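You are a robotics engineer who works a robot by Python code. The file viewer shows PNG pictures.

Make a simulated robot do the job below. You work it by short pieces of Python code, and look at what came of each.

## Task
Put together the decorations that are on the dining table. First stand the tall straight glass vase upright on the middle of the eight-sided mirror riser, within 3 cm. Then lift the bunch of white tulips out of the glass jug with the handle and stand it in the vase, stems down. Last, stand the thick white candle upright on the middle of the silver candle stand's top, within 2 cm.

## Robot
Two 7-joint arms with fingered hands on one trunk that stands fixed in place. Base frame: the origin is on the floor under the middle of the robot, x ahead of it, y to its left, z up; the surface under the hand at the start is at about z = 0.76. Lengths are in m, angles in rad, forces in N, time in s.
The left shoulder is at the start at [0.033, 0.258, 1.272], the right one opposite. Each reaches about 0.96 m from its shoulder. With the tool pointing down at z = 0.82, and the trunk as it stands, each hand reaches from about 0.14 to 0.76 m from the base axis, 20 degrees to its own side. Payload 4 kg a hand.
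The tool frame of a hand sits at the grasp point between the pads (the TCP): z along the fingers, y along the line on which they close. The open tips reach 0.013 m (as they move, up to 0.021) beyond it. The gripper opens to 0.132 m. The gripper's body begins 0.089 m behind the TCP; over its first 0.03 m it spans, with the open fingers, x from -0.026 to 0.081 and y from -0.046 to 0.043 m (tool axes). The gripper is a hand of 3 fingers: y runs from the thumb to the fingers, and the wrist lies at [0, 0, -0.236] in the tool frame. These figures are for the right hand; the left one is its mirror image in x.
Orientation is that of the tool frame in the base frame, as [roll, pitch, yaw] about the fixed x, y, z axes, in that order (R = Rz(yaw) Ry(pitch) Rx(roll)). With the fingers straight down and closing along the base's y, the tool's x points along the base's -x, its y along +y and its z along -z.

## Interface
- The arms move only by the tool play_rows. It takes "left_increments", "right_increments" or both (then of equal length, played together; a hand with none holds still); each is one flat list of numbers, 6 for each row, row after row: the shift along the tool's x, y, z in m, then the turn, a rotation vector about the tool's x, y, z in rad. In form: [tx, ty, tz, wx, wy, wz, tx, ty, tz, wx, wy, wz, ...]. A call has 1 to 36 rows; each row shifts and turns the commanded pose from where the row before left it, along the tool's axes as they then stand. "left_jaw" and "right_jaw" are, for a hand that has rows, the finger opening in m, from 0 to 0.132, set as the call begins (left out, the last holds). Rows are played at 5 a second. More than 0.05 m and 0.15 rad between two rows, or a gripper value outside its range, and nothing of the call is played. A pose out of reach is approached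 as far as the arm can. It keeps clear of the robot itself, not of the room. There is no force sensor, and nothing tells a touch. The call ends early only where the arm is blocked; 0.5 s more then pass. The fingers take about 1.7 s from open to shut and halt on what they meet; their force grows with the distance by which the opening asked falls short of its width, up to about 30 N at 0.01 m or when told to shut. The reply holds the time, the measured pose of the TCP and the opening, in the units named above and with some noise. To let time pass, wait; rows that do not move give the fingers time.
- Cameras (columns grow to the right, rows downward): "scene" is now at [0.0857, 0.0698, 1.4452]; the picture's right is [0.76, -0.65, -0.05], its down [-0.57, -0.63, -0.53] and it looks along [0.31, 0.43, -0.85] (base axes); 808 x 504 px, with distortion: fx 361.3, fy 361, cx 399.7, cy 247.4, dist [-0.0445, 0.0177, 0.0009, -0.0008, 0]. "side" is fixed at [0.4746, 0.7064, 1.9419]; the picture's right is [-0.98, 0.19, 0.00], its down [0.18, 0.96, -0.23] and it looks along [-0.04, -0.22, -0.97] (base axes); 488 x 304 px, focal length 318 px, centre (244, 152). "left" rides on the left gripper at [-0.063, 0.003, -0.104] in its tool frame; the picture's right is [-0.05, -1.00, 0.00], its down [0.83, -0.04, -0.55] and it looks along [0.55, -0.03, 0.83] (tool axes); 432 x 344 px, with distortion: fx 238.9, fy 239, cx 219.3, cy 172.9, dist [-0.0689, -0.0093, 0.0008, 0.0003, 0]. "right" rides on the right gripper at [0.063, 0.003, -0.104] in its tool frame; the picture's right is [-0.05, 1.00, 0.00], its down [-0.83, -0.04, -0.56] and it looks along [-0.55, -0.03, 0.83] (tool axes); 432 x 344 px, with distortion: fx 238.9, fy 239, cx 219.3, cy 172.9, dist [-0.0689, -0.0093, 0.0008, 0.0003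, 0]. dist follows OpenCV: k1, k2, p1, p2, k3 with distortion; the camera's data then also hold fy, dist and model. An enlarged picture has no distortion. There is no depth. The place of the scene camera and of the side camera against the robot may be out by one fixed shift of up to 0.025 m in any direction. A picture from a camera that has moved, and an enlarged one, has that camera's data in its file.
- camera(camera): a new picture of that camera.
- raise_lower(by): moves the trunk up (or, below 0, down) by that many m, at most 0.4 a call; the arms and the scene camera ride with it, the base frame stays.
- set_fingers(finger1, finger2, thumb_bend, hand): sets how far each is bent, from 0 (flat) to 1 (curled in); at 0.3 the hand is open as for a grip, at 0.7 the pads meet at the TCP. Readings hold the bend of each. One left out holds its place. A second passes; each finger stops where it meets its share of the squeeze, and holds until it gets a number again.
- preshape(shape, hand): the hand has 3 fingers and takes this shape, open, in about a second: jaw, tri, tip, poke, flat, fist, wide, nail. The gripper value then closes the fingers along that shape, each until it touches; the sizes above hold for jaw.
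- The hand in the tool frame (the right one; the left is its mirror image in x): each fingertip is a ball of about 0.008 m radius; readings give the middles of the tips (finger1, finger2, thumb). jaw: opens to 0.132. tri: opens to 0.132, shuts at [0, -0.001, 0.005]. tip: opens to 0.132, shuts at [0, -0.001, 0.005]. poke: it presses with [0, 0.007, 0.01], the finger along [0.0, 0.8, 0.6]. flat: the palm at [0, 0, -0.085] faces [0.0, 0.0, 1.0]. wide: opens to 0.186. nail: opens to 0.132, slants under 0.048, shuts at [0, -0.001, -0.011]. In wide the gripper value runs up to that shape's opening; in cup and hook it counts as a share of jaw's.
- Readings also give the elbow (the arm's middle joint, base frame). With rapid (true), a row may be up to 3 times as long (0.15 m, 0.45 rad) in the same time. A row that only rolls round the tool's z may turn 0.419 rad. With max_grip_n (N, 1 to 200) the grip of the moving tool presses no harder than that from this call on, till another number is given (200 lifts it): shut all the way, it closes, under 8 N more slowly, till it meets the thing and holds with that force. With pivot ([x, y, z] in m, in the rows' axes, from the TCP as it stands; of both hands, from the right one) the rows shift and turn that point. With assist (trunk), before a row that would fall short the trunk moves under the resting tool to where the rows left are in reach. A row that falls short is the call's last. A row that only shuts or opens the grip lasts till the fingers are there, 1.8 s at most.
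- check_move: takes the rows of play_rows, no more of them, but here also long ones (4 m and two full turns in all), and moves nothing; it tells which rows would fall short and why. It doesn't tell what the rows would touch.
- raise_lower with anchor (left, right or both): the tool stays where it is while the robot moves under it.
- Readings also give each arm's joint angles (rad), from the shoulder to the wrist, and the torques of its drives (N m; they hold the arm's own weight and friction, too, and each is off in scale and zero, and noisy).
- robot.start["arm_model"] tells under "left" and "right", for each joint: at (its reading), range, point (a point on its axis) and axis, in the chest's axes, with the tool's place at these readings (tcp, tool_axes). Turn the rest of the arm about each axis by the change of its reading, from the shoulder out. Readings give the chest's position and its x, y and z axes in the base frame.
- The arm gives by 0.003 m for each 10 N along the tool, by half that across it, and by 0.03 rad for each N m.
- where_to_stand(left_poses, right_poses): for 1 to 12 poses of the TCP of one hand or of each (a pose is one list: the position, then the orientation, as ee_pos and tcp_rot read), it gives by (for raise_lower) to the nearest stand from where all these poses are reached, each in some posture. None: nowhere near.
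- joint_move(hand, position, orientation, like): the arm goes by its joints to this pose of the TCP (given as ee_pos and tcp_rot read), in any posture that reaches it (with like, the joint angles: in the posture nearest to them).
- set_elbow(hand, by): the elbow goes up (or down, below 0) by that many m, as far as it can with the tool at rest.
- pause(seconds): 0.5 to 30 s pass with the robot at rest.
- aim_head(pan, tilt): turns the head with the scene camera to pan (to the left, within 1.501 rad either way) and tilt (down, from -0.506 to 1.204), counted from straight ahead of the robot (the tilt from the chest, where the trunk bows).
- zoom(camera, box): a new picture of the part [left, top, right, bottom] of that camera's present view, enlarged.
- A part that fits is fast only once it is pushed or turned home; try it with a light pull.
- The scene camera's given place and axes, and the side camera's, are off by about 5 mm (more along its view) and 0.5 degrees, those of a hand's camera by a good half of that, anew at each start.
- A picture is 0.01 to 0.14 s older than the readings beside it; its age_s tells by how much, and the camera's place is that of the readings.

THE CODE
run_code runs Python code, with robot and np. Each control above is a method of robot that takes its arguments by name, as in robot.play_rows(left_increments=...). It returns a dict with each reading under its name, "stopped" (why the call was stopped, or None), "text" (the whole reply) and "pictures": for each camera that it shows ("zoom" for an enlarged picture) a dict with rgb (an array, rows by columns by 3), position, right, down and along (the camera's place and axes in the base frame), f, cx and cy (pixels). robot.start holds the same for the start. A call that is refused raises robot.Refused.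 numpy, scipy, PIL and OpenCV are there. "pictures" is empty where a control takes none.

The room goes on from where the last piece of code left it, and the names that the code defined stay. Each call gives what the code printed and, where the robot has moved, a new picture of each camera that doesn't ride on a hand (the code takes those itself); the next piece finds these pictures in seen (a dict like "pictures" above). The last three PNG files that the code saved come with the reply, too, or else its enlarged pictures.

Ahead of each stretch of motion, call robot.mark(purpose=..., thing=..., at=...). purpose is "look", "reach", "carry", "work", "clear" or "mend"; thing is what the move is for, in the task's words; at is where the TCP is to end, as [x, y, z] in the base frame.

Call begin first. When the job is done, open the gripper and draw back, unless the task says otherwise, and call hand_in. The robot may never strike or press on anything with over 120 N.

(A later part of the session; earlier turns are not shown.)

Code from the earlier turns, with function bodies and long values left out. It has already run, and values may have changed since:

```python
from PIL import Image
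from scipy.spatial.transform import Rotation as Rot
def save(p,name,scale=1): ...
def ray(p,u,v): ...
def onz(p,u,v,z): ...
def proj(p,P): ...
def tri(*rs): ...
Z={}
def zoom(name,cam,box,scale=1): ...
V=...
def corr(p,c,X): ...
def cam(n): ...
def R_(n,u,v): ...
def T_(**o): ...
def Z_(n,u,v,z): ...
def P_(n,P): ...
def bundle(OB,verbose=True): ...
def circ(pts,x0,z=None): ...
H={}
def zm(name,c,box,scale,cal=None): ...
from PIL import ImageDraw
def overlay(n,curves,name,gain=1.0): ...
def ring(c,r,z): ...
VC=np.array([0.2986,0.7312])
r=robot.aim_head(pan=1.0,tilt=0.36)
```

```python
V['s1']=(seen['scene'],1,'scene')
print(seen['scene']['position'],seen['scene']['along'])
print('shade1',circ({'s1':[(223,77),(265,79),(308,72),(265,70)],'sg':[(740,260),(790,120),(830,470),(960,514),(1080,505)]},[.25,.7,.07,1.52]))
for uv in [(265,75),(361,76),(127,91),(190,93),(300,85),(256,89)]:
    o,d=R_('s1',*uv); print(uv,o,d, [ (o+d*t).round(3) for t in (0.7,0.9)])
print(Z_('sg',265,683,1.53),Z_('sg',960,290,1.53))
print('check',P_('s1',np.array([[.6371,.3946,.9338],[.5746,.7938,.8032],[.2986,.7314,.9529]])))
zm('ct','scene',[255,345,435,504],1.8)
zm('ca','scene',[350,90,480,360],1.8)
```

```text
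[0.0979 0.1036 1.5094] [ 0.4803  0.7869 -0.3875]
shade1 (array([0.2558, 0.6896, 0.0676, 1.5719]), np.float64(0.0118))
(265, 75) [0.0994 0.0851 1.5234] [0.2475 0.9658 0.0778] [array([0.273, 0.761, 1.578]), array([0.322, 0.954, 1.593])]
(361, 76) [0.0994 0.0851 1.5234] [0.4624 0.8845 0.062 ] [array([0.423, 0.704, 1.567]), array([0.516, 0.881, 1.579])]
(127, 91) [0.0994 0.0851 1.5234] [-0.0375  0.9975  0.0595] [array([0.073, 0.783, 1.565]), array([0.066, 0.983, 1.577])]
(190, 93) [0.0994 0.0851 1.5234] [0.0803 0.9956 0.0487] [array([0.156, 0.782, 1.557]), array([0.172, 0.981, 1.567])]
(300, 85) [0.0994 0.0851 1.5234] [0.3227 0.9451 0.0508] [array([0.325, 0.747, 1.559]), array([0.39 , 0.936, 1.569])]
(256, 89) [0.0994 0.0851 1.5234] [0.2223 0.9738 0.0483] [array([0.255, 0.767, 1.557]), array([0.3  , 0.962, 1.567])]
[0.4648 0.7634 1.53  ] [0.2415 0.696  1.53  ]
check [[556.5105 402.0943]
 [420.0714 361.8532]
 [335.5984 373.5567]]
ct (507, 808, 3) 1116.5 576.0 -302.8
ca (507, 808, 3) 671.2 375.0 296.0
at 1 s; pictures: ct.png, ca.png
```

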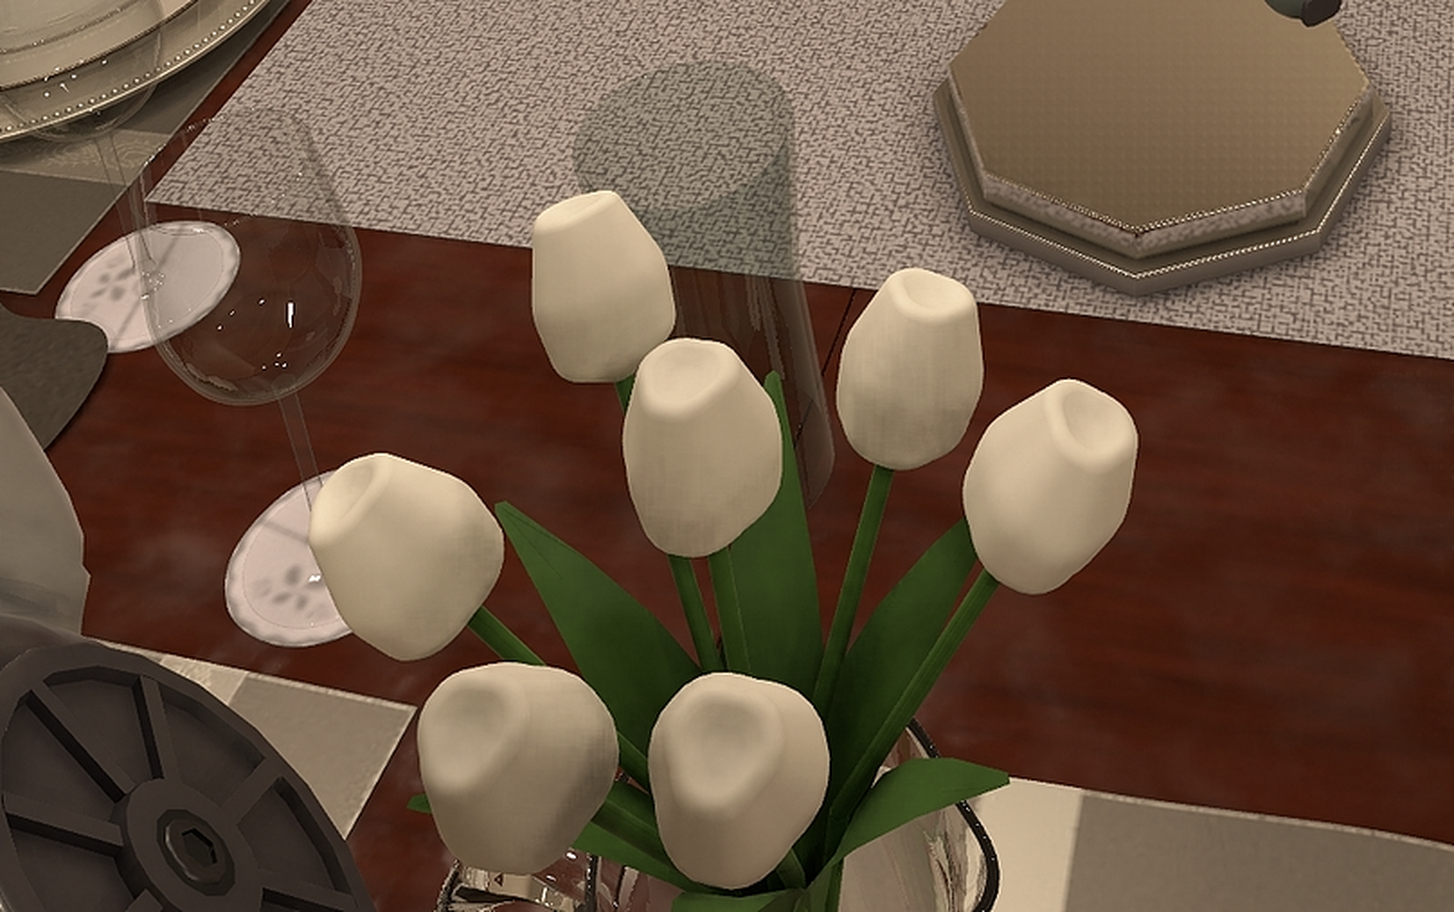

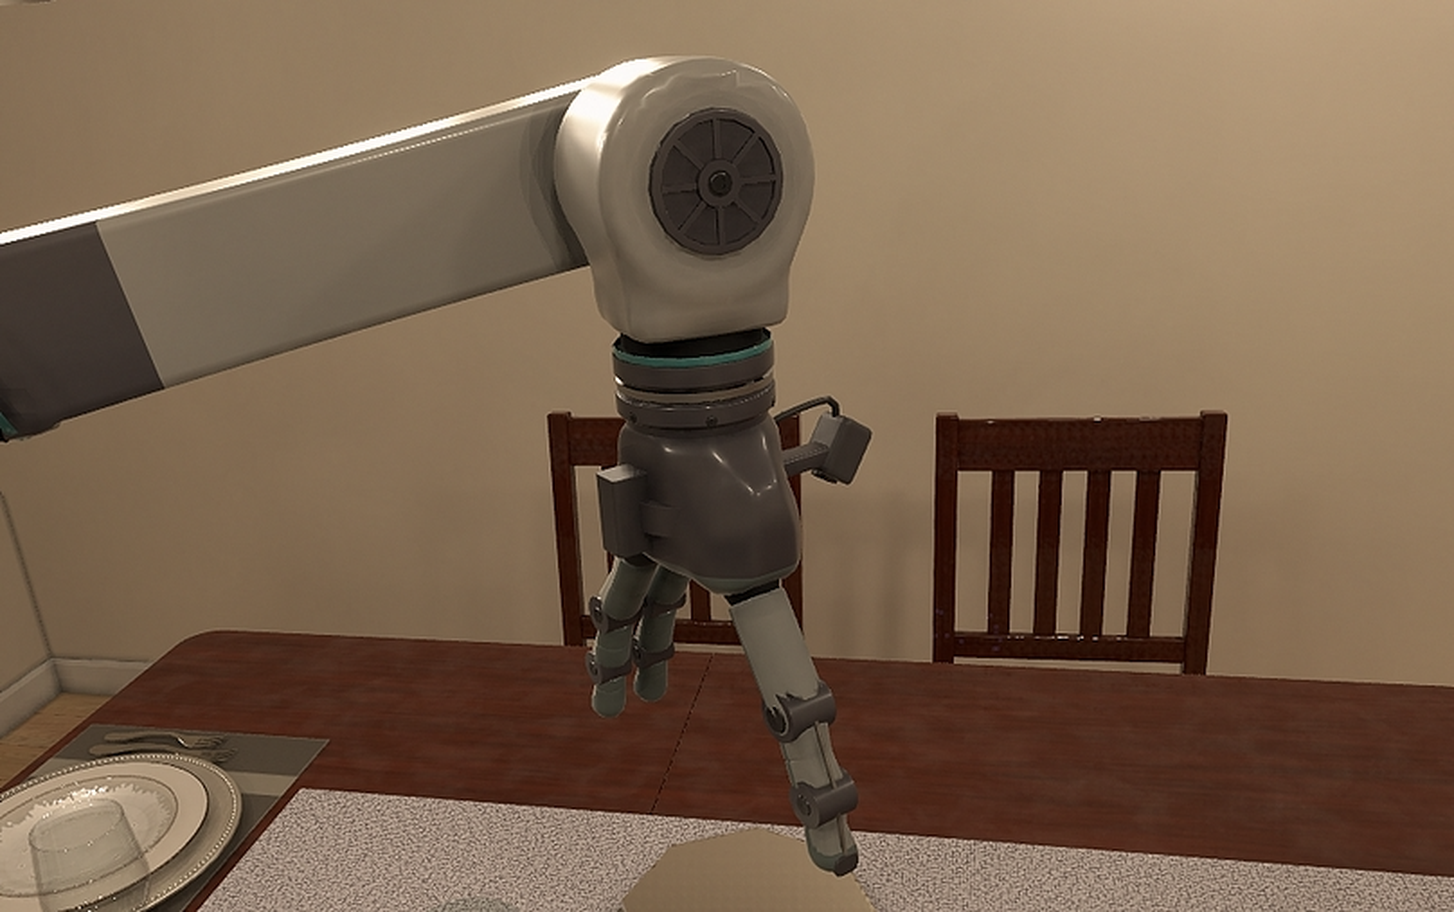

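```python
def onx(n,u,v,x):
    o,d=R_(n,u,v); return o+d*(x-o[0])/d[0]
tcp=np.array([0.3321,0.4482,1.239])
for nm,uv,x in [('th2',(775,720),-0.012),('th3',(805,803),-0.011),('thtip',(833,852),0),('thbase',(752,595),0),('f2',(597,610),-0.023),('f3',(593,665),-0.022),('ftip',(608,703),-0.012),('fbase',(635,565),-0.012)]:
    print(nm,onx('ca',*uv,tcp[0]+x)-tcp)
H['C']=T_(lj=(232,570),cj=(525,58),sj=(740,475),ct=(572,205));print(H['C']);H['C']=H['C'][0]
JC=np.array([0.199,0.436])
for a in H:
    d=H[a][:2]-JC; print(a,H[a],'r %.3f ang %.0f'%(np.linalg.norm(d),np.degrees(np.arctan2(d[1],d[0]))))
def pol(P): d=P[:2]-JC; return 'r %.3f ang %.0f z %.3f'%(np.linalg.norm(d),np.degrees(np.arctan2(d[1],d[0])),P[2])
for nm,o in {'leaf right short':dict(cj2=(833,110),ct=(1008,778),lj=(580,233)),'leaf right short b':dict(cj2=(833,110),ct=(1008,778)),'leafB':dict(cj=(528,290),lj=(362,521),sj=(808,443),ct=(500,505)),
  'leaf far':dict(ct=(773,372),lj=(343,331),sj=(473,490)),'leaf near':dict(cj2=(460,315),lj=(700,548)),
  'Bbase':dict(ct=(990,577),cj=(915,287),lj=(660,355)),'Abase':dict(ct=(883,468),cj=(823,226)),'Dbase':dict(ct=(477,615),sj=(830,262),lj=(452,597)),'Cbase':dict(ct=(625,380),sj=(615,400),lj=(348,470))}.items():
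    P,e=T_(**o); print(nm,P,e,pol(P))
```

```text
th2 [-0.012  -0.0608  0.0561]
th3 [-0.011  -0.0755  0.0284]
thtip [ 0.     -0.0772  0.003 ]
thbase [ 0.     -0.033   0.0918]
f2 [-0.023   0.0481  0.0626]
f3 [-0.022   0.0592  0.0311]
ftip [-0.012   0.068   0.0041]
fbase [-0.012   0.0317  0.0856]
(array([0.2031, 0.5274, 1.1268]), [0.0008, 0.0067, 0.002, 0.0064])
A [0.2688 0.4545 1.109 ] r 0.072 ang 15
B [0.275  0.3834 1.1243] r 0.092 ang -35
C [0.2031 0.5274 1.1268] r 0.092 ang 87
D [0.1248 0.4806 1.1112] r 0.087 ang 149
E [0.1981 0.4366 1.1429] r 0.001 ang 145
F [0.1297 0.3956 1.1263] r 0.080 ang -150
G [0.1719 0.3613 1.1253] r 0.079 ang -110
leaf right short [0.2587 0.4212 0.9854] [0.004, 0.0061, 0.01] r 0.061 ang -14 z 0.985
leaf right short b [0.2621 0.4176 0.9845] [0.0012, 0.0012] r 0.066 ang -16 z 0.985
leafB [0.1646 0.507  1.0594] [0.0043, 0.0046, 0.0012, 0.0068] r 0.079 ang 116 z 1.059
leaf far [0.2462 0.5052 1.0656] [0.0009, 0.0015, 0.0008] r 0.084 ang 56 z 1.066
leaf near [0.1555 0.377  1.0508] [0.0013, 0.0013] r 0.073 ang -126 z 1.051
Bbase [0.2542 0.4039 1.075 ] [0.0048, 0.0062, 0.0055] r 0.064 ang -30 z 1.075
Abase [0.2731 0.5021 1.0131] [0.001, 0.001] r 0.099 ang 42 z 1.013
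Dbase [0.151  0.4701 1.0776] [0.0022, 0.003, 0.0013] r 0.059 ang 145 z 1.078
Cbase [0.2103 0.5002 1.0906] [0.0077, 0.0065, 0.0021] r 0.065 ang 80 z 1.091
at 1 s; pictures: none, as the robot has not moved
```

```python
def line2(a,b):
    pl=[]
    for n,u1,u2 in (a,b):
        o,d1=R_(n,*u1);_,d2=R_(n,*u2);nn=np.cross(d1,d2);nn/=np.linalg.norm(nn);pl.append((nn,nn@o))
    out=[]
    for z in (0.96,1.0,1.04,1.08):
        out.append(np.linalg.solve(np.array([pl[0][0],pl[1][0],[0,0,1]]),[pl[0][1],pl[1][1],z]))
    return out,abs(pl[0][0]@pl[1][0])
ST={'D':(('sj',(830,262),(580,298)),('lj',(452,597),(513,405))),
'C':(('sj',(615,400),(520,340)),('lj',(348,470),(465,385))),
'C2':(('sj',(615,400),(520,340)),('cj',(660,290),(692,345))),
'B':(('cj',(915,287),(825,480)),('lj',(660,355),(580,320))),
'F':(('lj',(628,620),(567,400)),('cj',(648,432),(690,462))),
'G':(('lj',(715,545),(590,345)),('cj',(778,465),(808,500)))}
for k,(a,b) in ST.items():
    o,c=line2(a,b); print(k,round(c,2),[pol(P) for P in o])
zm('lj3','left',[165,115,275,215],2.5)
p=Z['lj3'];g=(np.clip((np.asarray(p['rgb'])/255.)**0.55,0,1)*255).astype(np.uint8);Image.fromarray(g).resize((1080,857),Image.LANCZOS).save('lj3.png')
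for n in('cj','sj'):
    p=Z[n];g=(np.clip((np.asarray(p['rgb'])/255.)**0.55,0,1)*255).astype(np.uint8);sc=V[n][1];Image.fromarray(g).resize((int(g.shape[1]*sc),int(g.shape[0]*sc)),Image.LANCZOS).save(n+'_b.png')
```

```text
D 0.98 ['r 0.018 ang 1 z 0.960', 'r 0.014 ang 122 z 1.000', 'r 0.041 ang 144 z 1.040', 'r 0.068 ang 148 z 1.080']
C 1.0 ['r 0.096 ang 132 z 0.960', 'r 0.072 ang 119 z 1.000', 'r 0.056 ang 96 z 1.040', 'r 0.053 ang 64 z 1.080']
C2 0.51 ['r 0.008 ang 97 z 0.960', 'r 0.028 ang 91 z 1.000', 'r 0.049 ang 90 z 1.040', 'r 0.070 ang 89 z 1.080']
B 0.86 ['r 0.007 ang -14 z 0.960', 'r 0.026 ang -43 z 1.000', 'r 0.046 ang -47 z 1.040', 'r 0.066 ang -49 z 1.080']
F 0.08 ['r 0.008 ang -172 z 0.960', 'r 0.023 ang -155 z 1.000', 'r 0.038 ang -151 z 1.040', 'r 0.052 ang -149 z 1.080']
G 0.51 ['r 0.010 ang -52 z 0.960', 'r 0.024 ang -96 z 1.000', 'r 0.042 ang -106 z 1.040', 'r 0.060 ang -110 z 1.080']
lj3 (343, 432, 3) 813.8 213.5 198.9
at 1 s; pictures: lj3.png, cj_b.png, sj_b.png
```

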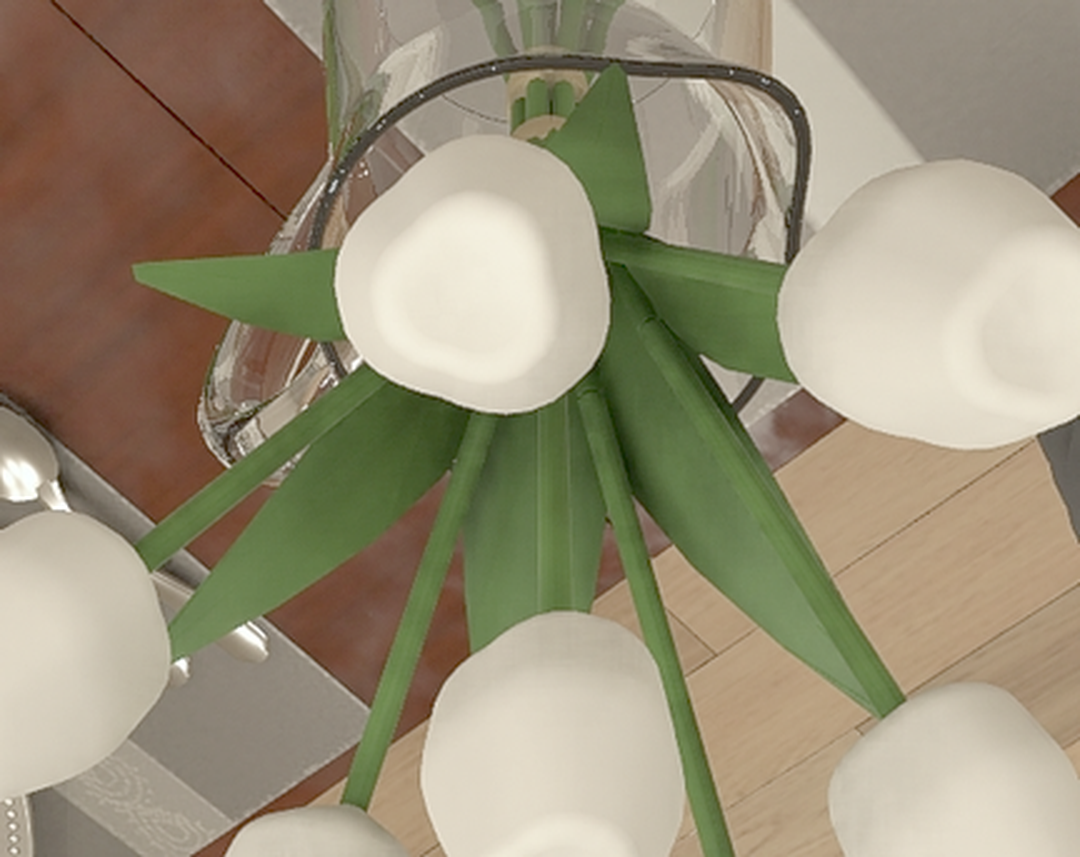

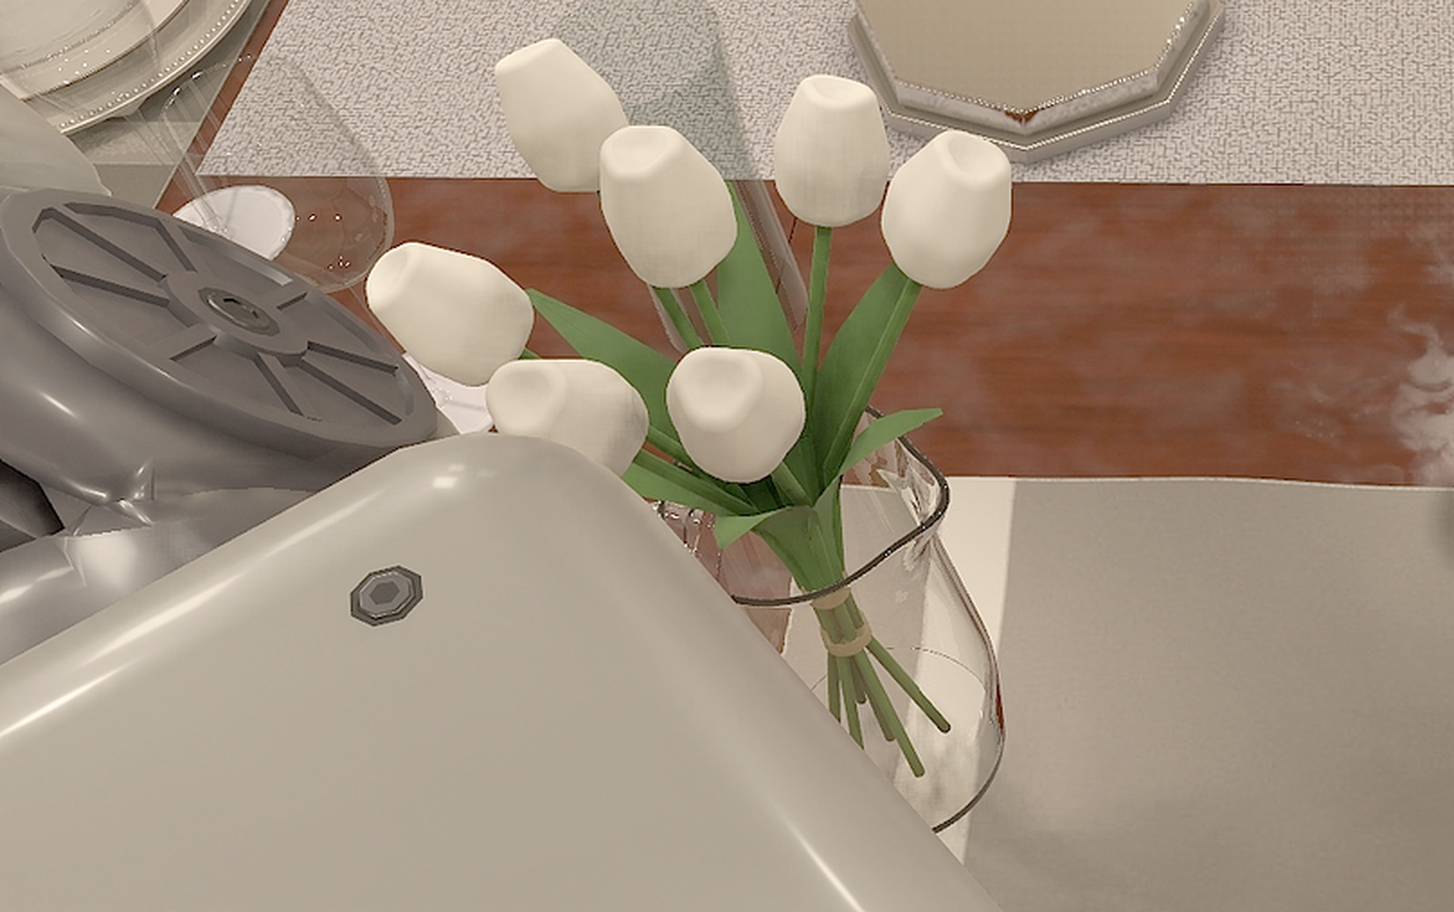

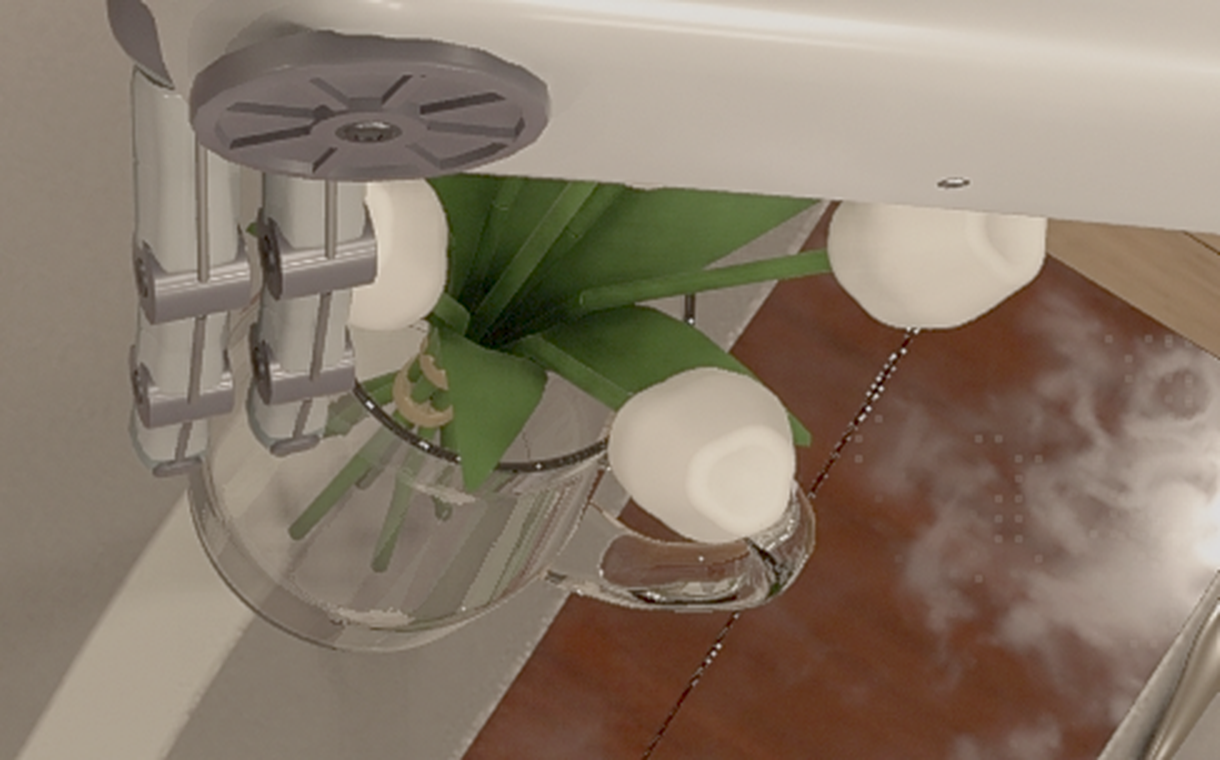

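```python
AM=robot.start['arm_model']['left']
q0=np.array(AM['at']);RNG=np.array(AM['range']);PT=np.array(AM['point']);AX=np.array(AM['axis']);AX/=np.linalg.norm(AX,axis=1)[:,None]
TCP0=np.array(AM['tcp']);TA=np.array(AM['tool_axes']).T
u,_,vt=np.linalg.svd(TA);TA=u@vt
def chest_of(r): return (np.array(r['chest position']),np.array(r['chest axes']).T)
CH=chest_of(r)
def rodr(a,t):
    K=np.array([[0,-a[2],a[1]],[a[2],0,-a[0]],[-a[1],a[0],0]]);return np.eye(3)+np.sin(t)*K+(1-np.cos(t))*K@K
def fk(q,ch=None):
    cp,cR=ch or CH
    R=cR.copy();t=cp.copy();P=[];A=[]
    for i in range(7):
        P.append(R@PT[i]+t);A.append(R@AX[i])
        Ri=rodr(AX[i],q[i]-q0[i]); t=t+R@(PT[i]-Ri@PT[i]); R=R@Ri
    return R@TCP0+t,R@TA,np.array(P),np.array(A)
def jac(q,ch=None):
    p,R,P,A=fk(q,ch);return np.vstack([np.cross(A,p-P).T,A.T]),p,R,P
def ik(p,R,q,ch=None,it=60):
    q=q.copy()
    for _ in range(it):
        J,pp,RR,P=jac(q,ch)
        e=np.r_[p-pp,Rot.from_matrix(R@RR.T).as_rotvec()]
        if np.linalg.norm(e)<2e-4: return q,True
        dq=J.T@np.linalg.solve(J@J.T+1e-4*np.eye(6),e)
        dq*=min(1,0.3/np.abs(dq).max()); q=np.clip(q+dq,RNG[:,0]+0.01,RNG[:,1]-0.01)
    return q,False
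def ori(a,e,up=True):
    a=np.radians(a);e=np.radians(e)
    z=np.array([np.cos(a)*np.cos(e),np.sin(a)*np.cos(e),-np.sin(e)])
    y=np.array([-np.sin(a),np.cos(a),0])*(1 if up else -1)
    return np.stack([np.cross(y,z),y,z],1)
print(ori(0,90),fk(q0)[:3])
def segd(P,a,b):
    P=np.atleast_2d(P);ab=b-a;t=np.clip((P-a)@ab/(ab@ab),0,1);return np.linalg.norm(P-a-t[:,None]*ab,axis=1)
def bunch_pts(c=JC,dz=0,yaw=0):
    S=[]
    Rz=rodr([0,0,1],np.radians(yaw))
    for a,h in H.items():
        d=h-np.r_[JC,0]; b=np.array([d[0]*.82,d[1]*.82,d[2]-0.026])
        S.append(np.r_[b,0.023]);S.append(np.r_[d[0]*.95,d[1]*.95,d[2]-0.008,0.017])
    for an,rr,z in[(56,.084,1.066),(116,.079,1.059),(178,.08,1.055),(-126,.073,1.051),(-30,.075,1.05),(-15,.066,.987),(-110,.066,.987)]:
        S.append([rr*np.cos(np.radians(an)),rr*np.sin(np.radians(an)),z,0.003])
    S=np.array(S,float);S[:,:3]=S[:,:3]@Rz.T+np.r_[c,dz];return S
def cyl_pts(c,r,z0,z1): return np.array([[c[0]+(r-.01)*np.cos(t),c[1]+(r-.01)*np.sin(t),z,.01] for t in np.linspace(0,2*np.pi,12,endpoint=False) for z in np.arange(z1-.01,z0,-.025)])
GL=np.vstack([cyl_pts((.136,.793),.042,.77,.985),cyl_pts((.099,1.006),.042,.77,.985)])
JUG=np.vstack([cyl_pts(JC,.056,.77,.975),[[.14,.50,.945,.02],[.155,.485,.95,.02],[.24,.39,.965,.012]]])
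LAMP=np.array([[.256,.69,1.64,.075],[.47,.82,1.64,.075],[.07,.86,1.64,.075],[.3,.93,1.62,.06]])
def arm_caps(q,ch=None):
    p,R,P,A=fk(q,ch)
    return {'upper':(P[1],P[3],0.07),'fore1':(P[3],P[4],0.06),'fore':(P[4],P[5],0.048),'wrist':(P[5]-A[5]*0.03,P[5]+A[5]*0.03,0.05),'hand':(P[5],p-R[:,2]*0.12,0.042),'cam':(p+R@[-0.063,0,-0.108],p+R@[-0.063,0,-0.115],0.022)}
def clear(q,S,ch=None):
    o={k:float((segd(S[:,:3],a,b)-S[:,3]-r).min()) for k,(a,b,r) in arm_caps(q,ch).items()}
    k=min(o,key=o.get);return round(o[k],3),k
def family(p,R,ch=None,n=60,seed=0):
    rs=np.random.RandomState(seed);out=[]
    for _ in range(n):
        q,ok=ik(np.array(p),R,RNG[:,0]+(RNG[:,1]-RNG[:,0])*rs.rand(7),ch)
        if ok: out.append(q)
    return out
for a in (0,-20,-40,-60):
  for dz in (0,0.225):
    F=family([*JC,1.003+dz],ori(a,0))
    B=bunch_pts(dz=dz)
    F.sort(key=lambda q:fk(q)[2][3][2])
    print('heading',a,'dz',dz,len(F))
    for q in F[::max(1,len(F)//6)]:
        caps=arm_caps(q); cu=(segd(B[:,:3],*caps['upper'][:2])-B[:,3]-.07).min()
        print('  ',q.round(2),fk(q)[2][3].round(2),clear(q,B),'up %.3f'%cu,clear(q,GL))
```

```text
[[-1. -0.  0.]
 [ 0.  1.  0.]
 [-0.  0. -1.]] (array([0.3283, 0.4458, 1.2414]), array([[-1.    , -0.0008,  0.0014],
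       [-0.0008,  1.    ,  0.0002],
       [-0.0014,  0.0002, -1.    ]]), array([[ 0.0325,  0.1841,  1.2718],
       [ 0.0325,  0.2576,  1.2718],
       [ 0.0082,  0.3494,  1.3089],
       [-0.0189,  0.5673,  1.4054],
       [ 0.0999,  0.5675,  1.4383],
       [ 0.3279,  0.4458,  1.4777],
       [ 0.328 ,  0.4458,  1.4226]]))
heading 0 dz 0 13
   [-1.11 -0.39  0.95  2.5   2.4  -0.87 -0.14] [-0.26  0.15  1.13] (0.005, 'cam') up 0.144 (0.279, 'hand')
   [-1.11 -0.39  0.95  2.5   2.4  -0.87 -0.14] [-0.26  0.15  1.13] (0.005, 'cam') up 0.144 (0.279, 'hand')
   [-1.11 -0.39  0.95  2.5   2.4  -0.87 -0.14] [-0.26  0.15  1.13] (0.005, 'cam') up 0.144 (0.279, 'hand')
   [-1.14 -0.36  0.94  2.49  2.45 -0.84 -0.18] [-0.27  0.16  1.14] (0.005, 'cam') up 0.144 (0.279, 'hand')
   [-0.56  1.86 -1.24  2.19 -1.59 -1.89 -1.93] [0.08 0.59 1.32] (0.005, 'cam') up 0.104 (0.234, 'fore1')
   [ 0.47  1.9  -2.1   2.19 -1.76 -1.61 -1.9 ] [-0.02  0.59  1.34] (0.005, 'cam') up 0.126 (0.27, 'fore')
   [ 0.9   2.06 -2.4   2.2  -1.89 -1.41 -1.84] [-0.09  0.57  1.35] (0.005, 'cam') up 0.137 (0.279, 'hand')
heading 0 dz 0.225 0
heading -20 dz 0 22
   [-0.97 -0.19  1.09  2.35  2.37 -1.2   0.01] [-0.25  0.22  1.09] (-0.0, 'cam') up 0.144 (0.226, 'wrist')
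   [ 2.15  1.08  2.23  2.04 -1.69 -2.   -1.81] [0.16 0.57 1.32] (-0.0, 'cam') up 0.094 (0.199, 'wrist')
   [2.18 1.04 2.12 2.39 1.26 2.   0.97] [0.17 0.56 1.33] (-0.0, 'cam') up 0.098 (0.202, 'wrist')
   [-0.66  1.98 -1.13  2.04 -1.79 -1.85 -1.78] [0.12 0.58 1.34] (-0.0, 'cam') up 0.108 (0.199, 'wrist')
   [-0.63  2.01 -1.26  2.39  1.19  1.84  1.02] [0.12 0.58 1.36] (-0.0, 'cam') up 0.111 (0.202, 'wrist')
   [ 0.23  1.96 -1.78  2.05 -2.   -1.56 -1.67] [0.01 0.58 1.37] (-0.0, 'cam') up 0.128 (0.198, 'wrist')
   [ 0.55  2.02 -2.    2.06 -2.09 -1.44 -1.61] [-0.03  0.58  1.37] (-0.0, 'cam') up 0.134 (0.199, 'wrist')
   [ 0.37  2.01 -2.06  2.37  1.01  1.48  1.18] [-0.02  0.58  1.38] (-0.0, 'cam') up 0.134 (0.2, 'wrist')
heading -20 dz 0.225 16
   [ 0.2   0.04  1.73  2.39 -1.26  2.   -2.2 ] [0.07 0.3  0.94] (-0.0, 'cam') up 0.097 (0.293, 'wrist')
   [ 0.2   0.04  1.73  2.39 -1.26  2.   -2.2 ] [0.07 0.3  0.94] (-0.0, 'cam') up 0.097 (0.293, 'wrist')
   [ 0.2   0.04  1.73  2.39 -1.26  2.   -2.2 ] [0.07 0.3  0.94] (-0.0, 'cam') up 0.097 (0.293, 'wrist')
   [-0.58 -0.08  1.49  2.42 -0.91  1.38 -2.59] [-0.17  0.26  1.  ] (-0.0, 'cam') up 0.097 (0.294, 'wrist')
   [-1.1  -0.09  1.29  2.48 -0.56  1.08 -2.99] [-0.28  0.26  1.13] (-0.0, 'cam') up 0.097 (0.3, 'wrist')
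   [-1.1  -0.09  1.29  2.48 -0.56  1.08 -2.99] [-0.28  0.26  1.13] (-0.0, 'cam') up 0.097 (0.3, 'wrist')
   [ 2.93  0.4   1.49  2.39 -1.88 -2.   -1.33] [0.11 0.42 1.56] (-0.0, 'cam') up 0.023 (0.306, 'wrist')
   [ 2.93  0.4   1.49  2.39 -1.88 -2.   -1.33] [0.11 0.42 1.56] (-0.0, 'cam') up 0.023 (0.306, 'wrist')
heading -40 dz 0 37
   [-0.26 -0.21  1.47  2.22  2.08 -2.    0.43] [-0.07  0.22  0.95] (-0.001, 'cam') up 0.122 (0.132, 'wrist')
   [-0.26 -0.21  1.47  2.22  2.08 -2.    0.43] [-0.07  0.22  0.95] (-0.001, 'cam') up 0.122 (0.132, 'wrist')
   [ 1.63  2.56 -2.53  2.04 -0.1   1.17  2.22] [-0.24  0.46  1.25] (-0.001, 'cam') up 0.143 (0.127, 'wrist')
   [-0.95  2.13 -0.89  1.88 -1.92 -1.93 -1.7 ] [0.18 0.56 1.34] (-0.001, 'cam') up 0.099 (0.117, 'wrist')
   [-0.45  2.01 -1.16  1.9  -2.09 -1.72 -1.59] [0.1  0.58 1.37] (-0.001, 'cam') up 0.117 (0.117, 'wrist')
   [ 0.17  1.98 -1.57  1.92 -2.27 -1.54 -1.45] [0.02 0.58 1.38] (-0.001, 'cam') up 0.129 (0.118, 'wrist')
   [-0.02  2.   -1.66  2.19  0.82  1.57  1.32] [0.04 0.58 1.39] (-0.001, 'cam') up 0.128 (0.117, 'wrist')
heading -40 dz 0.225 24
   [ 0.09  0.14  1.77  2.49  2.38 -2.    1.27] [0.03 0.34 0.94] (-0.001, 'cam') up 0.097 (0.241, 'wrist')
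   [ 0.07  0.17  1.52  2.2  -1.07  2.   -2.23] [0.03 0.35 0.94] (-0.001, 'cam') up 0.097 (0.236, 'wrist')
   [ 0.07  0.17  1.52  2.2  -1.07  2.   -2.23] [0.03 0.35 0.94] (-0.001, 'cam') up 0.097 (0.236, 'wrist')
   [-0.18  0.13  1.74  2.48  2.43 -1.8   1.09] [-0.05  0.33  0.95] (-0.001, 'cam') up 0.097 (0.238, 'wrist')
   [-1.06  0.2   1.28  2.28 -0.49  1.33 -2.99] [-0.26  0.35  1.12] (-0.001, 'cam') up 0.097 (0.24, 'wrist')
   [2.94 0.41 1.42 2.49 0.76 2.   1.52] [0.11 0.42 1.56] (-0.001, 'cam') up 0.024 (0.246, 'wrist')
heading -60 dz 0 36
   [-0.46  0.1   1.22  2.04  2.27 -2.    0.34] [-0.13  0.32  0.98] (0.006, 'cam') up 0.116 (0.063, 'wrist')
   [-0.46  0.1   1.22  2.04  2.27 -2.    0.34] [-0.13  0.32  0.98] (0.006, 'cam') up 0.116 (0.063, 'wrist')
   [ 2.04  0.87  2.39  1.73 -2.07 -2.   -1.68] [0.23 0.53 1.33] (0.006, 'cam') up 0.092 (0.052, 'wrist')
   [2.11 0.88 2.17 2.04 0.84 1.95 1.13] [0.22 0.54 1.35] (0.006, 'cam') up 0.100 (0.052, 'wrist')
   [-0.6   2.06 -0.92  1.76 -2.31 -1.75 -1.48] [0.13 0.57 1.37] (0.006, 'cam') up 0.114 (0.054, 'wrist')
   [-0.2   1.98 -1.14  1.78 -2.45 -1.64 -1.35] [0.07 0.58 1.37] (0.006, 'cam') up 0.122 (0.055, 'wrist')
heading -60 dz 0.225 15
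   [-0.05  0.29  1.58  2.29  2.57 -2.    1.17] [-0.01  0.38  0.96] (0.006, 'cam') up 0.097 (0.206, 'wrist')
   [-0.05  0.29  1.58  2.29  2.57 -2.    1.17] [-0.01  0.38  0.96] (0.006, 'cam') up 0.097 (0.206, 'wrist')
   [-0.08  0.32  1.3   2.05 -0.86  2.   -2.33] [-0.    0.39  0.96] (0.006, 'cam') up 0.096 (0.196, 'fore')
   [-0.08  0.32  1.3   2.05 -0.86  2.   -2.33] [-0.    0.39  0.96] (0.006, 'cam') up 0.096 (0.196, 'fore')
   [-0.08  0.32  1.3   2.05 -0.86  2.   -2.33] [-0.    0.39  0.96] (0.006, 'cam') up 0.096 (0.196, 'fore')
   [-0.28  0.33  1.56  2.28  2.62 -1.87  1.  ] [-0.07  0.4   0.98] (0.006, 'cam') up 0.097 (0.202, 'wrist')
   [-0.9   0.43  1.57  2.24  2.85 -1.59  0.53] [-0.21  0.43  1.1 ] (0.006, 'cam') up 0.097 (0.197, 'wrist')
   [-0.99  0.46  1.23  2.11 -0.44  1.57 -2.99] [-0.22  0.44  1.12] (0.006, 'cam') up 0.097 (0.197, 'wrist')
at 1 s; pictures: none, as the robot has not moved
```

```python
def manifold(p,R,q,ch=None,step=0.06,nmax=150):
    q,ok=ik(np.array(p),R,q,ch)
    if not ok: return []
    out=[q]
    for sg in(1,-1):
        qq=q.copy();prev=None;L=[]
        for _ in range(nmax):
            J=jac(qq,ch)[0];n=np.linalg.svd(J)[2][-1]
            if prev is None: n=n*np.sign(n[0]+1e-9)*sg
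            elif n@prev<0: n=-n
            prev=n;qn=qq+step*n
            if np.any(qn<RNG[:,0]+0.01) or np.any(qn>RNG[:,1]-0.01): break
            qq,ok=ik(np.array(p),R,qn,ch,10)
            if not ok: break
            L.append(qq)
        out=out+L if sg==1 else L[::-1]+out
    return out
def margin(q): return np.minimum(q-RNG[:,0],RNG[:,1]-q).min()
qs=np.array([0.37,2.01,-2.06,2.37,1.01,1.48,1.18])
for a in (0,-20,-40,-60):
    for z in (0.84,0.92,1.0,1.06,1.1,1.14,1.18,1.22):
        M=[]
        for q1 in(0.4,1.0,-0.3):
            qq=qs.copy();qq[0]=q1
            M=manifold([*JC,z],ori(a,0),qq,step=0.1)
            if M: break
        if not M: print(a,z,'none');continue
        b=max(M,key=margin)
        print(a,z,len(M),'best margin %.2f'%margin(b),b.round(2),fk(b)[2][3].round(2),'ends',fk(M[0])[2][3].round(2),fk(M[-1])[2][3].round(2))
```

```text
0 0.84 30 best margin 0.40 [-0.7   1.37 -0.93  2.07  1.39  1.61  0.92] [-0.02  0.59  1.19] ends [-0.08  0.57  1.2 ] [0.08 0.58 1.18]
0 0.92 28 best margin 0.19 [ 0.67  1.66 -2.37  2.32  1.4   1.68  0.88] [0.01 0.6  1.27] ends [0.06 0.6  1.26] [0.   0.6  1.27]
0 1.0 none
0 1.06 none
0 1.1 none
0 1.14 none
0 1.18 none
0 1.22 none
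-20 0.84 29 best margin 0.47 [-0.65  1.47 -1.01  1.93  1.14  1.54  1.11] [0.01 0.59 1.22] ends [-0.03  0.59  1.22] [0.05 0.59 1.21]
-20 0.92 28 best margin 0.34 [ 0.52  1.75 -2.19  2.17  1.09  1.52  1.11] [0.   0.6  1.29] ends [0.1  0.59 1.28] [-0.03  0.59  1.3 ]
-20 1.0 30 best margin 0.16 [ 0.82  2.13 -2.38  2.35  0.87  1.3   1.29] [-0.09  0.56  1.37] ends [0.16 0.57 1.33] [-0.17  0.52  1.35]
-20 1.06 20 best margin 0.06 [ 1.    2.48 -2.41  2.45  0.62  1.11  1.58] [-0.19  0.48  1.4 ] ends [0.07 0.56 1.43] [-0.21  0.46  1.39]
-20 1.1 none
-20 1.14 none
-20 1.18 none
-20 1.22 none
-40 0.84 30 best margin 0.51 [-0.62  1.5  -0.99  1.75  0.83  1.5   1.33] [0.01 0.59 1.22] ends [-0.02  0.59  1.22] [0.04 0.59 1.22]
-40 0.92 30 best margin 0.53 [ 0.39  1.76 -2.    1.99  0.79  1.48  1.34] [0.01 0.6  1.3 ] ends [0.13 0.59 1.29] [-0.05  0.59  1.3 ]
-40 1.0 39 best margin 0.36 [ 0.73  2.07 -2.2   2.16  0.6   1.36  1.54] [-0.07  0.57  1.37] ends [0.19 0.55 1.34] [-0.24  0.46  1.25]
-40 1.06 31 best margin 0.26 [ 0.84  2.3  -2.18  2.26  0.46  1.3   1.74] [-0.13  0.53  1.41] ends [0.18 0.54 1.4 ] [-0.23  0.46  1.31]
-40 1.1 25 best margin 0.18 [ 0.68  2.39 -2.05  2.33  0.51  1.37  1.74] [-0.11  0.51  1.45] ends [0.17 0.52 1.44] [-0.21  0.47  1.38]
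-40 1.14 18 best margin 0.11 [ 0.29  2.46 -1.85  2.41  0.66  1.57  1.62] [-0.03  0.5   1.51] ends [0.16 0.49 1.48] [-0.15  0.47  1.46]
-40 1.18 none
-40 1.22 none
-60 0.84 57 best margin 0.50 [-0.61  1.46 -0.85  1.53  0.45  1.51  1.59] [0.01 0.59 1.21] ends [-0.11  0.35  0.97] [0.06 0.59 1.22]
-60 0.92 32 best margin 0.51 [ 0.59  1.74 -2.05  1.78  0.45  1.49  1.6 ] [0.   0.6  1.29] ends [0.15 0.58 1.29] [-0.04  0.59  1.28]
-60 1.0 44 best margin 0.53 [ 0.64  1.98 -1.99  1.96  0.35  1.47  1.73] [-0.04  0.58  1.36] ends [0.23 0.53 1.34] [-0.21  0.47  1.16]
-60 1.06 38 best margin 0.43 [ 0.39  2.14 -1.78  2.08  0.41  1.54  1.71] [-0.02  0.56  1.42] ends [0.21 0.52 1.4 ] [-0.23  0.47  1.19]
-60 1.1 33 best margin 0.31 [ 0.38  2.25 -1.74  2.15  0.41  1.58  1.76] [-0.03  0.54  1.45] ends [0.18 0.51 1.45] [-0.23  0.47  1.23]
-60 1.14 29 best margin 0.20 [ 0.44  2.36 -1.74  2.19  0.39  1.6   1.85] [-0.05  0.52  1.48] ends [0.16 0.49 1.48] [-0.23  0.47  1.27]
-60 1.18 24 best margin 0.09 [ 0.58  2.47 -1.75  2.22  0.34  1.6   2.  ] [-0.09  0.49  1.49] ends [0.12 0.47 1.52] [-0.23  0.47  1.31]
-60 1.22 none
at 1 s; pictures: none, as the robot has not moved
```

```python
from scipy.interpolate import PchipInterpolator, CubicSpline
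from scipy.spatial.transform import Slerp
def rpy2R(e): return Rot.from_euler('xyz',e).as_matrix()
def R2rpy(R): return Rot.from_matrix(R).as_euler('xyz')
def mkpath(W,vmax=0.04,wmax=0.11,v0=0.012,v1=0.01,acc=0.01,blend=None):
    # W: list of (x,y,z,heading,tilt); smooth curve through them, eased at both ends
    W=np.array(W,float)
    d=np.maximum(np.linalg.norm(np.diff(W[:,:3],axis=0),axis=1),np.linalg.norm(np.radians(np.diff(W[:,3:],axis=0)),axis=1)*vmax/wmax)
    s=np.r_[0,np.cumsum(d)];f=PchipInterpolator(s,W)
    ss=np.linspace(0,s[-1],400);X=f(ss);Rs=Rot.from_matrix([ori(x[3],x[4]) for x in X])
    dl=np.maximum(np.linalg.norm(np.diff(X[:,:3],axis=0),axis=1),(Rs[:-1].inv()*Rs[1:]).magnitude()*vmax/wmax)
    L=np.r_[0,np.cumsum(dl)];Lm=(L[1:]+L[:-1])/2
    v=np.minimum(vmax,np.minimum(np.sqrt(v0**2*.25+2*acc*Lm),np.sqrt(v1**2*.25+2*acc*.6*(L[-1]-Lm))))
    T=np.r_[0,np.cumsum(dl/v)];n=int(np.ceil(T[-1]))
    X=f(np.interp(np.linspace(0,T[-1],n+1),T,ss))
    return [(x[:3],ori(x[3],x[4])) for x in X]
def rows_of(path):
    out=[]
    for (p,R),(p2,R2) in zip(path[:-1],path[1:]):
        out+=list(R.T@(p2-p))+list(Rot.from_matrix(R.T@R2).as_rotvec())
    return [float(x) for x in out]
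def arm_caps(q,ch=None):
    p,R,P,A=fk(q,ch)
    c={'upper':(P[1],P[3],0.07),'fore1':(P[3],P[4],0.06),'fore':(P[4],P[5],0.048),'wrist':(P[5]-A[5]*0.03,P[5]+A[5]*0.03,0.05),'hand':(P[5],p-R[:,2]*0.12,0.042),'cam':(p+R@[-0.063,0,-0.108],p+R@[-0.063,0,-0.115],0.02)}
    for nm,x,sg in(('f1',-.012,1),('f2',.012,1),('th',0,-1)):
        c[nm+'a']=(p+R@[x,sg*.032,-.09],p+R@[x,sg*.062,-.048],.011);c[nm+'b']=(p+R@[x,sg*.062,-.048],p+R@[x,sg*.074,.005],.01)
    return c
def sim(path,q,obs,ch=None,show=1):
    Q=[]
    for i,(p,R) in enumerate(path):
        q,ok=ik(p,R,q,ch);Q.append(q)
        if show and (i%show==0 or i==len(path)-1): print(i,p.round(3),ok,q.round(2),fk(q,ch)[2][3].round(2),{k:clear(q,S(i,p,R) if callable(S) else S,ch) for k,S in obs.items()})
    return Q
BU=bunch_pts();VS=cyl_pts(VC,.045,.77,.954)
RC=np.array([0.5746,0.7938])
a1,e1=27,38
g=np.r_[VC,0.892]-0.003*ori(a1,e1)[:,2]
hd=np.array([np.cos(np.radians(a1)),np.sin(np.radians(a1)),0])
pre=g-0.03*hd+[0,0,0.11]
p_start=np.array([0.3321,0.4482,1.239])
W=[[*p_start,0,90],[0.325,0.60,1.19,10,68],[*(pre+[0.01,-0.005,0.07]),22,45],[*pre,a1,e1],[*g,a1,e1]]
path=mkpath(W)
Q=sim(path,q0,{'tul':BU,'gl':GL,'vase':VS,'lamp':LAMP})
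pl=np.r_[RC,0.892+0.0347]
W2=[[*g,a1,e1],[*(g+[0.005,0.001,0.05]),a1,e1],[0.43,0.76,0.985,35,e1],[*(pl+[-0.005,0,0.035]),42,e1],[*pl,42,e1]]
Q2=sim(mkpath(W2,vmax=0.035),Q[-1],{'tul':BU,'gl':GL,'lamp':LAMP})
print(robot.check_move(left_increments=rows_of(path))['text'])
```

```text
0 [0.332 0.448 1.239] True [ 0.63  2.01 -0.27  1.95 -1.1   1.72 -1.34] [-0.02  0.57  1.4 ] {'tul': (0.106, 'thb'), 'gl': (0.373, 'f2b'), 'vase': (0.319, 'f2b'), 'lamp': (0.137, 'fore')}
1 [0.332 0.458 1.238] True [ 0.69  2.02 -0.33  1.95 -1.11  1.71 -1.36] [-0.02  0.57  1.4 ] {'tul': (0.105, 'thb'), 'gl': (0.366, 'f2b'), 'vase': (0.312, 'f2b'), 'lamp': (0.136, 'fore')}
2 [0.332 0.477 1.235] True [ 0.79  2.04 -0.44  1.94 -1.13  1.67 -1.4 ] [-0.04  0.57  1.4 ] {'tul': (0.104, 'thb'), 'gl': (0.352, 'f2b'), 'vase': (0.3, 'f2b'), 'lamp': (0.133, 'wrist')}
3 [0.331 0.505 1.228] True [ 0.91  2.08 -0.59  1.94 -1.16  1.6  -1.45] [-0.06  0.56  1.39] {'tul': (0.106, 'thb'), 'gl': (0.331, 'f2b'), 'vase': (0.282, 'f2b'), 'lamp': (0.116, 'wrist')}
4 [0.33  0.539 1.217] True [ 1.02  2.14 -0.75  1.94 -1.18  1.49 -1.52] [-0.09  0.55  1.39] {'tul': (0.106, 'thb'), 'gl': (0.303, 'f2b'), 'vase': (0.259, 'f2b'), 'lamp': (0.105, 'wrist')}
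5 [0.327 0.574 1.203] True [ 1.11  2.2  -0.9   1.94 -1.2   1.36 -1.58] [-0.11  0.55  1.38] {'tul': (0.104, 'thb'), 'gl': (0.273, 'f2b'), 'vase': (0.236, 'f2b'), 'lamp': (0.108, 'wrist')}
6 [0.324 0.606 1.187] True [ 1.19  2.26 -1.04  1.94 -1.23  1.23 -1.62] [-0.14  0.54  1.37] {'tul': (0.109, 'thb'), 'gl': (0.245, 'f2b'), 'vase': (0.214, 'f2b'), 'lamp': (0.124, 'wrist')}
7 [0.317 0.637 1.167] True [ 1.27  2.31 -1.18  1.94 -1.25  1.09 -1.67] [-0.16  0.53  1.36] {'tul': (0.117, 'thb'), 'gl': (0.213, 'f2b'), 'vase': (0.193, 'f2b'), 'lamp': (0.152, 'wrist')}
8 [0.306 0.665 1.144] True [ 1.34  2.36 -1.31  1.94 -1.27  0.95 -1.73] [-0.18  0.52  1.35] {'tul': (0.11, 'tha'), 'gl': (0.181, 'f2b'), 'vase': (0.17, 'f2b'), 'lamp': (0.188, 'wrist')}
9 [0.295 0.69  1.118] True [ 1.41  2.41 -1.45  1.94 -1.3   0.81 -1.78] [-0.19  0.51  1.33] {'tul': (0.106, 'tha'), 'gl': (0.148, 'f2b'), 'vase': (0.143, 'f2b'), 'lamp': (0.225, 'wrist')}
10 [0.283 0.708 1.087] True [ 1.47  2.45 -1.6   1.95 -1.34  0.66 -1.81] [-0.21  0.5   1.31] {'tul': (0.107, 'hand'), 'gl': (0.112, 'f2b'), 'vase': (0.115, 'f2b'), 'lamp': (0.271, 'wrist')}
11 [0.275 0.714 1.051] True [ 1.52  2.48 -1.74  1.97 -1.42  0.48 -1.78] [-0.22  0.49  1.3 ] {'tul': (0.085, 'wrist'), 'gl': (0.078, 'f2b'), 'vase': (0.084, 'f2b'), 'lamp': (0.325, 'wrist')}
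12 [0.27  0.716 1.014] True [ 1.54  2.48 -1.87  1.97 -1.52  0.31 -1.71] [-0.22  0.49  1.29] {'tul': (0.059, 'wrist'), 'gl': (0.05, 'f2b'), 'vase': (0.054, 'f2b'), 'lamp': (0.377, 'wrist')}
13 [0.271 0.719 0.98 ] True [ 1.57  2.44 -1.96  1.92 -1.56  0.23 -1.71] [-0.21  0.5   1.28] {'tul': (0.052, 'wrist'), 'gl': (0.031, 'f2a'), 'vase': (0.034, 'f2b'), 'lamp': (0.406, 'fore1')}
14 [0.276 0.722 0.952] True [ 1.59  2.39 -2.04  1.87 -1.59  0.18 -1.69] [-0.2   0.51  1.27] {'tul': (0.053, 'wrist'), 'gl': (0.027, 'f2a'), 'vase': (0.021, 'thb'), 'lamp': (0.41, 'fore1')}
15 [0.282 0.725 0.929] True [ 1.62  2.34 -2.1   1.83 -1.63  0.14 -1.65] [-0.19  0.52  1.26] {'tul': (0.055, 'wrist'), 'gl': (0.032, 'f2a'), 'vase': (0.019, 'thb'), 'lamp': (0.412, 'fore1')}
16 [0.288 0.727 0.912] True [ 1.65  2.3  -2.14  1.79 -1.68  0.12 -1.6 ] [-0.17  0.53  1.25] {'tul': (0.058, 'wrist'), 'gl': (0.037, 'f2a'), 'vase': (0.018, 'thb'), 'lamp': (0.413, 'fore1')}
17 [0.293 0.729 0.901] True [ 1.68  2.28 -2.17  1.76 -1.72  0.11 -1.57] [-0.17  0.53  1.25] {'tul': (0.061, 'wrist'), 'gl': (0.041, 'f2a'), 'vase': (0.015, 'f1a'), 'lamp': (0.417, 'fore1')}
18 [0.296 0.73  0.894] True [ 1.7   2.27 -2.19  1.74 -1.75  0.11 -1.55] [-0.16  0.53  1.24] {'tul': (0.062, 'wrist'), 'gl': (0.044, 'f2a'), 'vase': (0.013, 'f1a'), 'lamp': (0.419, 'fore1')}
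0 [0.296 0.73  0.894] True [ 1.7   2.27 -2.19  1.74 -1.75  0.11 -1.55] [-0.16  0.53  1.24] {'tul': (0.062, 'wrist'), 'gl': (0.044, 'f2a'), 'lamp': (0.419, 'fore1')}
1 [0.297 0.73  0.904] True [ 1.69  2.28 -2.16  1.76 -1.73  0.13 -1.56] [-0.17  0.53  1.24] {'tul': (0.06, 'wrist'), 'gl': (0.044, 'f2a'), 'lamp': (0.416, 'fore1')}
2 [0.298 0.73  0.923] True [ 1.66  2.3  -2.11  1.79 -1.72  0.16 -1.56] [-0.17  0.53  1.25] {'tul': (0.054, 'wrist'), 'gl': (0.045, 'f2a'), 'lamp': (0.409, 'fore1')}
3 [0.304 0.732 0.949] True [ 1.65  2.32 -2.03  1.82 -1.72  0.23 -1.54] [-0.18  0.53  1.25] {'tul': (0.046, 'wrist'), 'gl': (0.05, 'f2a'), 'lamp': (0.4, 'fore1')}
4 [0.332 0.738 0.966] True [ 1.68  2.26 -1.96  1.82 -1.9   0.33 -1.32] [-0.16  0.54  1.25] {'tul': (0.035, 'wrist'), 'gl': (0.076, 'f2a'), 'lamp': (0.382, 'fore1')}
5 [0.362 0.745 0.976] True [ 1.76  2.19 -1.95  1.79 -2.03  0.43 -1.17] [-0.14  0.55  1.24] {'tul': (0.033, 'wrist'), 'gl': (0.106, 'f2a'), 'lamp': (0.374, 'fore1')}
6 [0.394 0.752 0.982] True [ 1.82  2.11 -1.96  1.75 -2.12  0.51 -1.05] [-0.11  0.56  1.23] {'tul': (0.042, 'wrist'), 'gl': (0.134, 'hand'), 'lamp': (0.364, 'fore1')}
7 [0.425 0.759 0.985] True [ 1.88  2.01 -1.98  1.7  -2.18  0.56 -0.95] [-0.08  0.58  1.23] {'tul': (0.061, 'wrist'), 'gl': (0.159, 'fore'), 'lamp': (0.354, 'fore1')}
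8 [0.457 0.767 0.984] True [ 1.92  1.91 -2.02  1.62 -2.23  0.59 -0.85] [-0.05  0.59  1.24] {'tul': (0.072, 'fore'), 'gl': (0.167, 'fore'), 'lamp': (0.34, 'fore1')}
9 [0.489 0.775 0.982] True [ 1.94  1.79 -2.07  1.53 -2.25  0.59 -0.76] [-0.01  0.6   1.24] {'tul': (0.08, 'fore'), 'gl': (0.177, 'fore'), 'lamp': (0.318, 'fore1')}
10 [0.52  0.783 0.978] True [ 1.95  1.67 -2.12  1.42 -2.25  0.58 -0.68] [0.03 0.6  1.25] {'tul': (0.089, 'fore'), 'gl': (0.19, 'fore'), 'lamp': (0.298, 'fore1')}
11 [0.547 0.789 0.973] True [ 1.93  1.55 -2.16  1.31 -2.22  0.55 -0.61] [0.07 0.6  1.26] {'tul': (0.086, 'upper'), 'gl': (0.205, 'fore'), 'lamp': (0.282, 'fore1')}
12 [0.568 0.794 0.963] True [ 1.89  1.45 -2.19  1.22 -2.19  0.52 -0.56] [0.1  0.59 1.27] {'tul': (0.081, 'upper'), 'gl': (0.215, 'fore'), 'lamp': (0.268, 'upper')}
13 [0.573 0.794 0.947] True [ 1.85  1.41 -2.21  1.17 -2.2   0.48 -0.5 ] [0.11 0.59 1.27] {'tul': (0.079, 'upper'), 'gl': (0.214, 'fore'), 'lamp': (0.264, 'upper')}
14 [0.574 0.794 0.934] True [ 1.82  1.38 -2.22  1.15 -2.22  0.45 -0.46] [0.12 0.59 1.27] {'tul': (0.076, 'upper'), 'gl': (0.211, 'fore'), 'lamp': (0.262, 'upper')}
15 [0.575 0.794 0.927] True [ 1.8   1.37 -2.23  1.14 -2.23  0.44 -0.43] [0.13 0.59 1.27] {'tul': (0.075, 'upper'), 'gl': (0.21, 'fore'), 'lamp': (0.262, 'upper')}
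every row is in reach
left fingertips at the last pose, as now bent (base frame): [[0.271, 0.8, 0.901], [0.258, 0.793, 0.882], [0.331, 0.664, 0.892]]
at 1 s; pictures: scene, side
```

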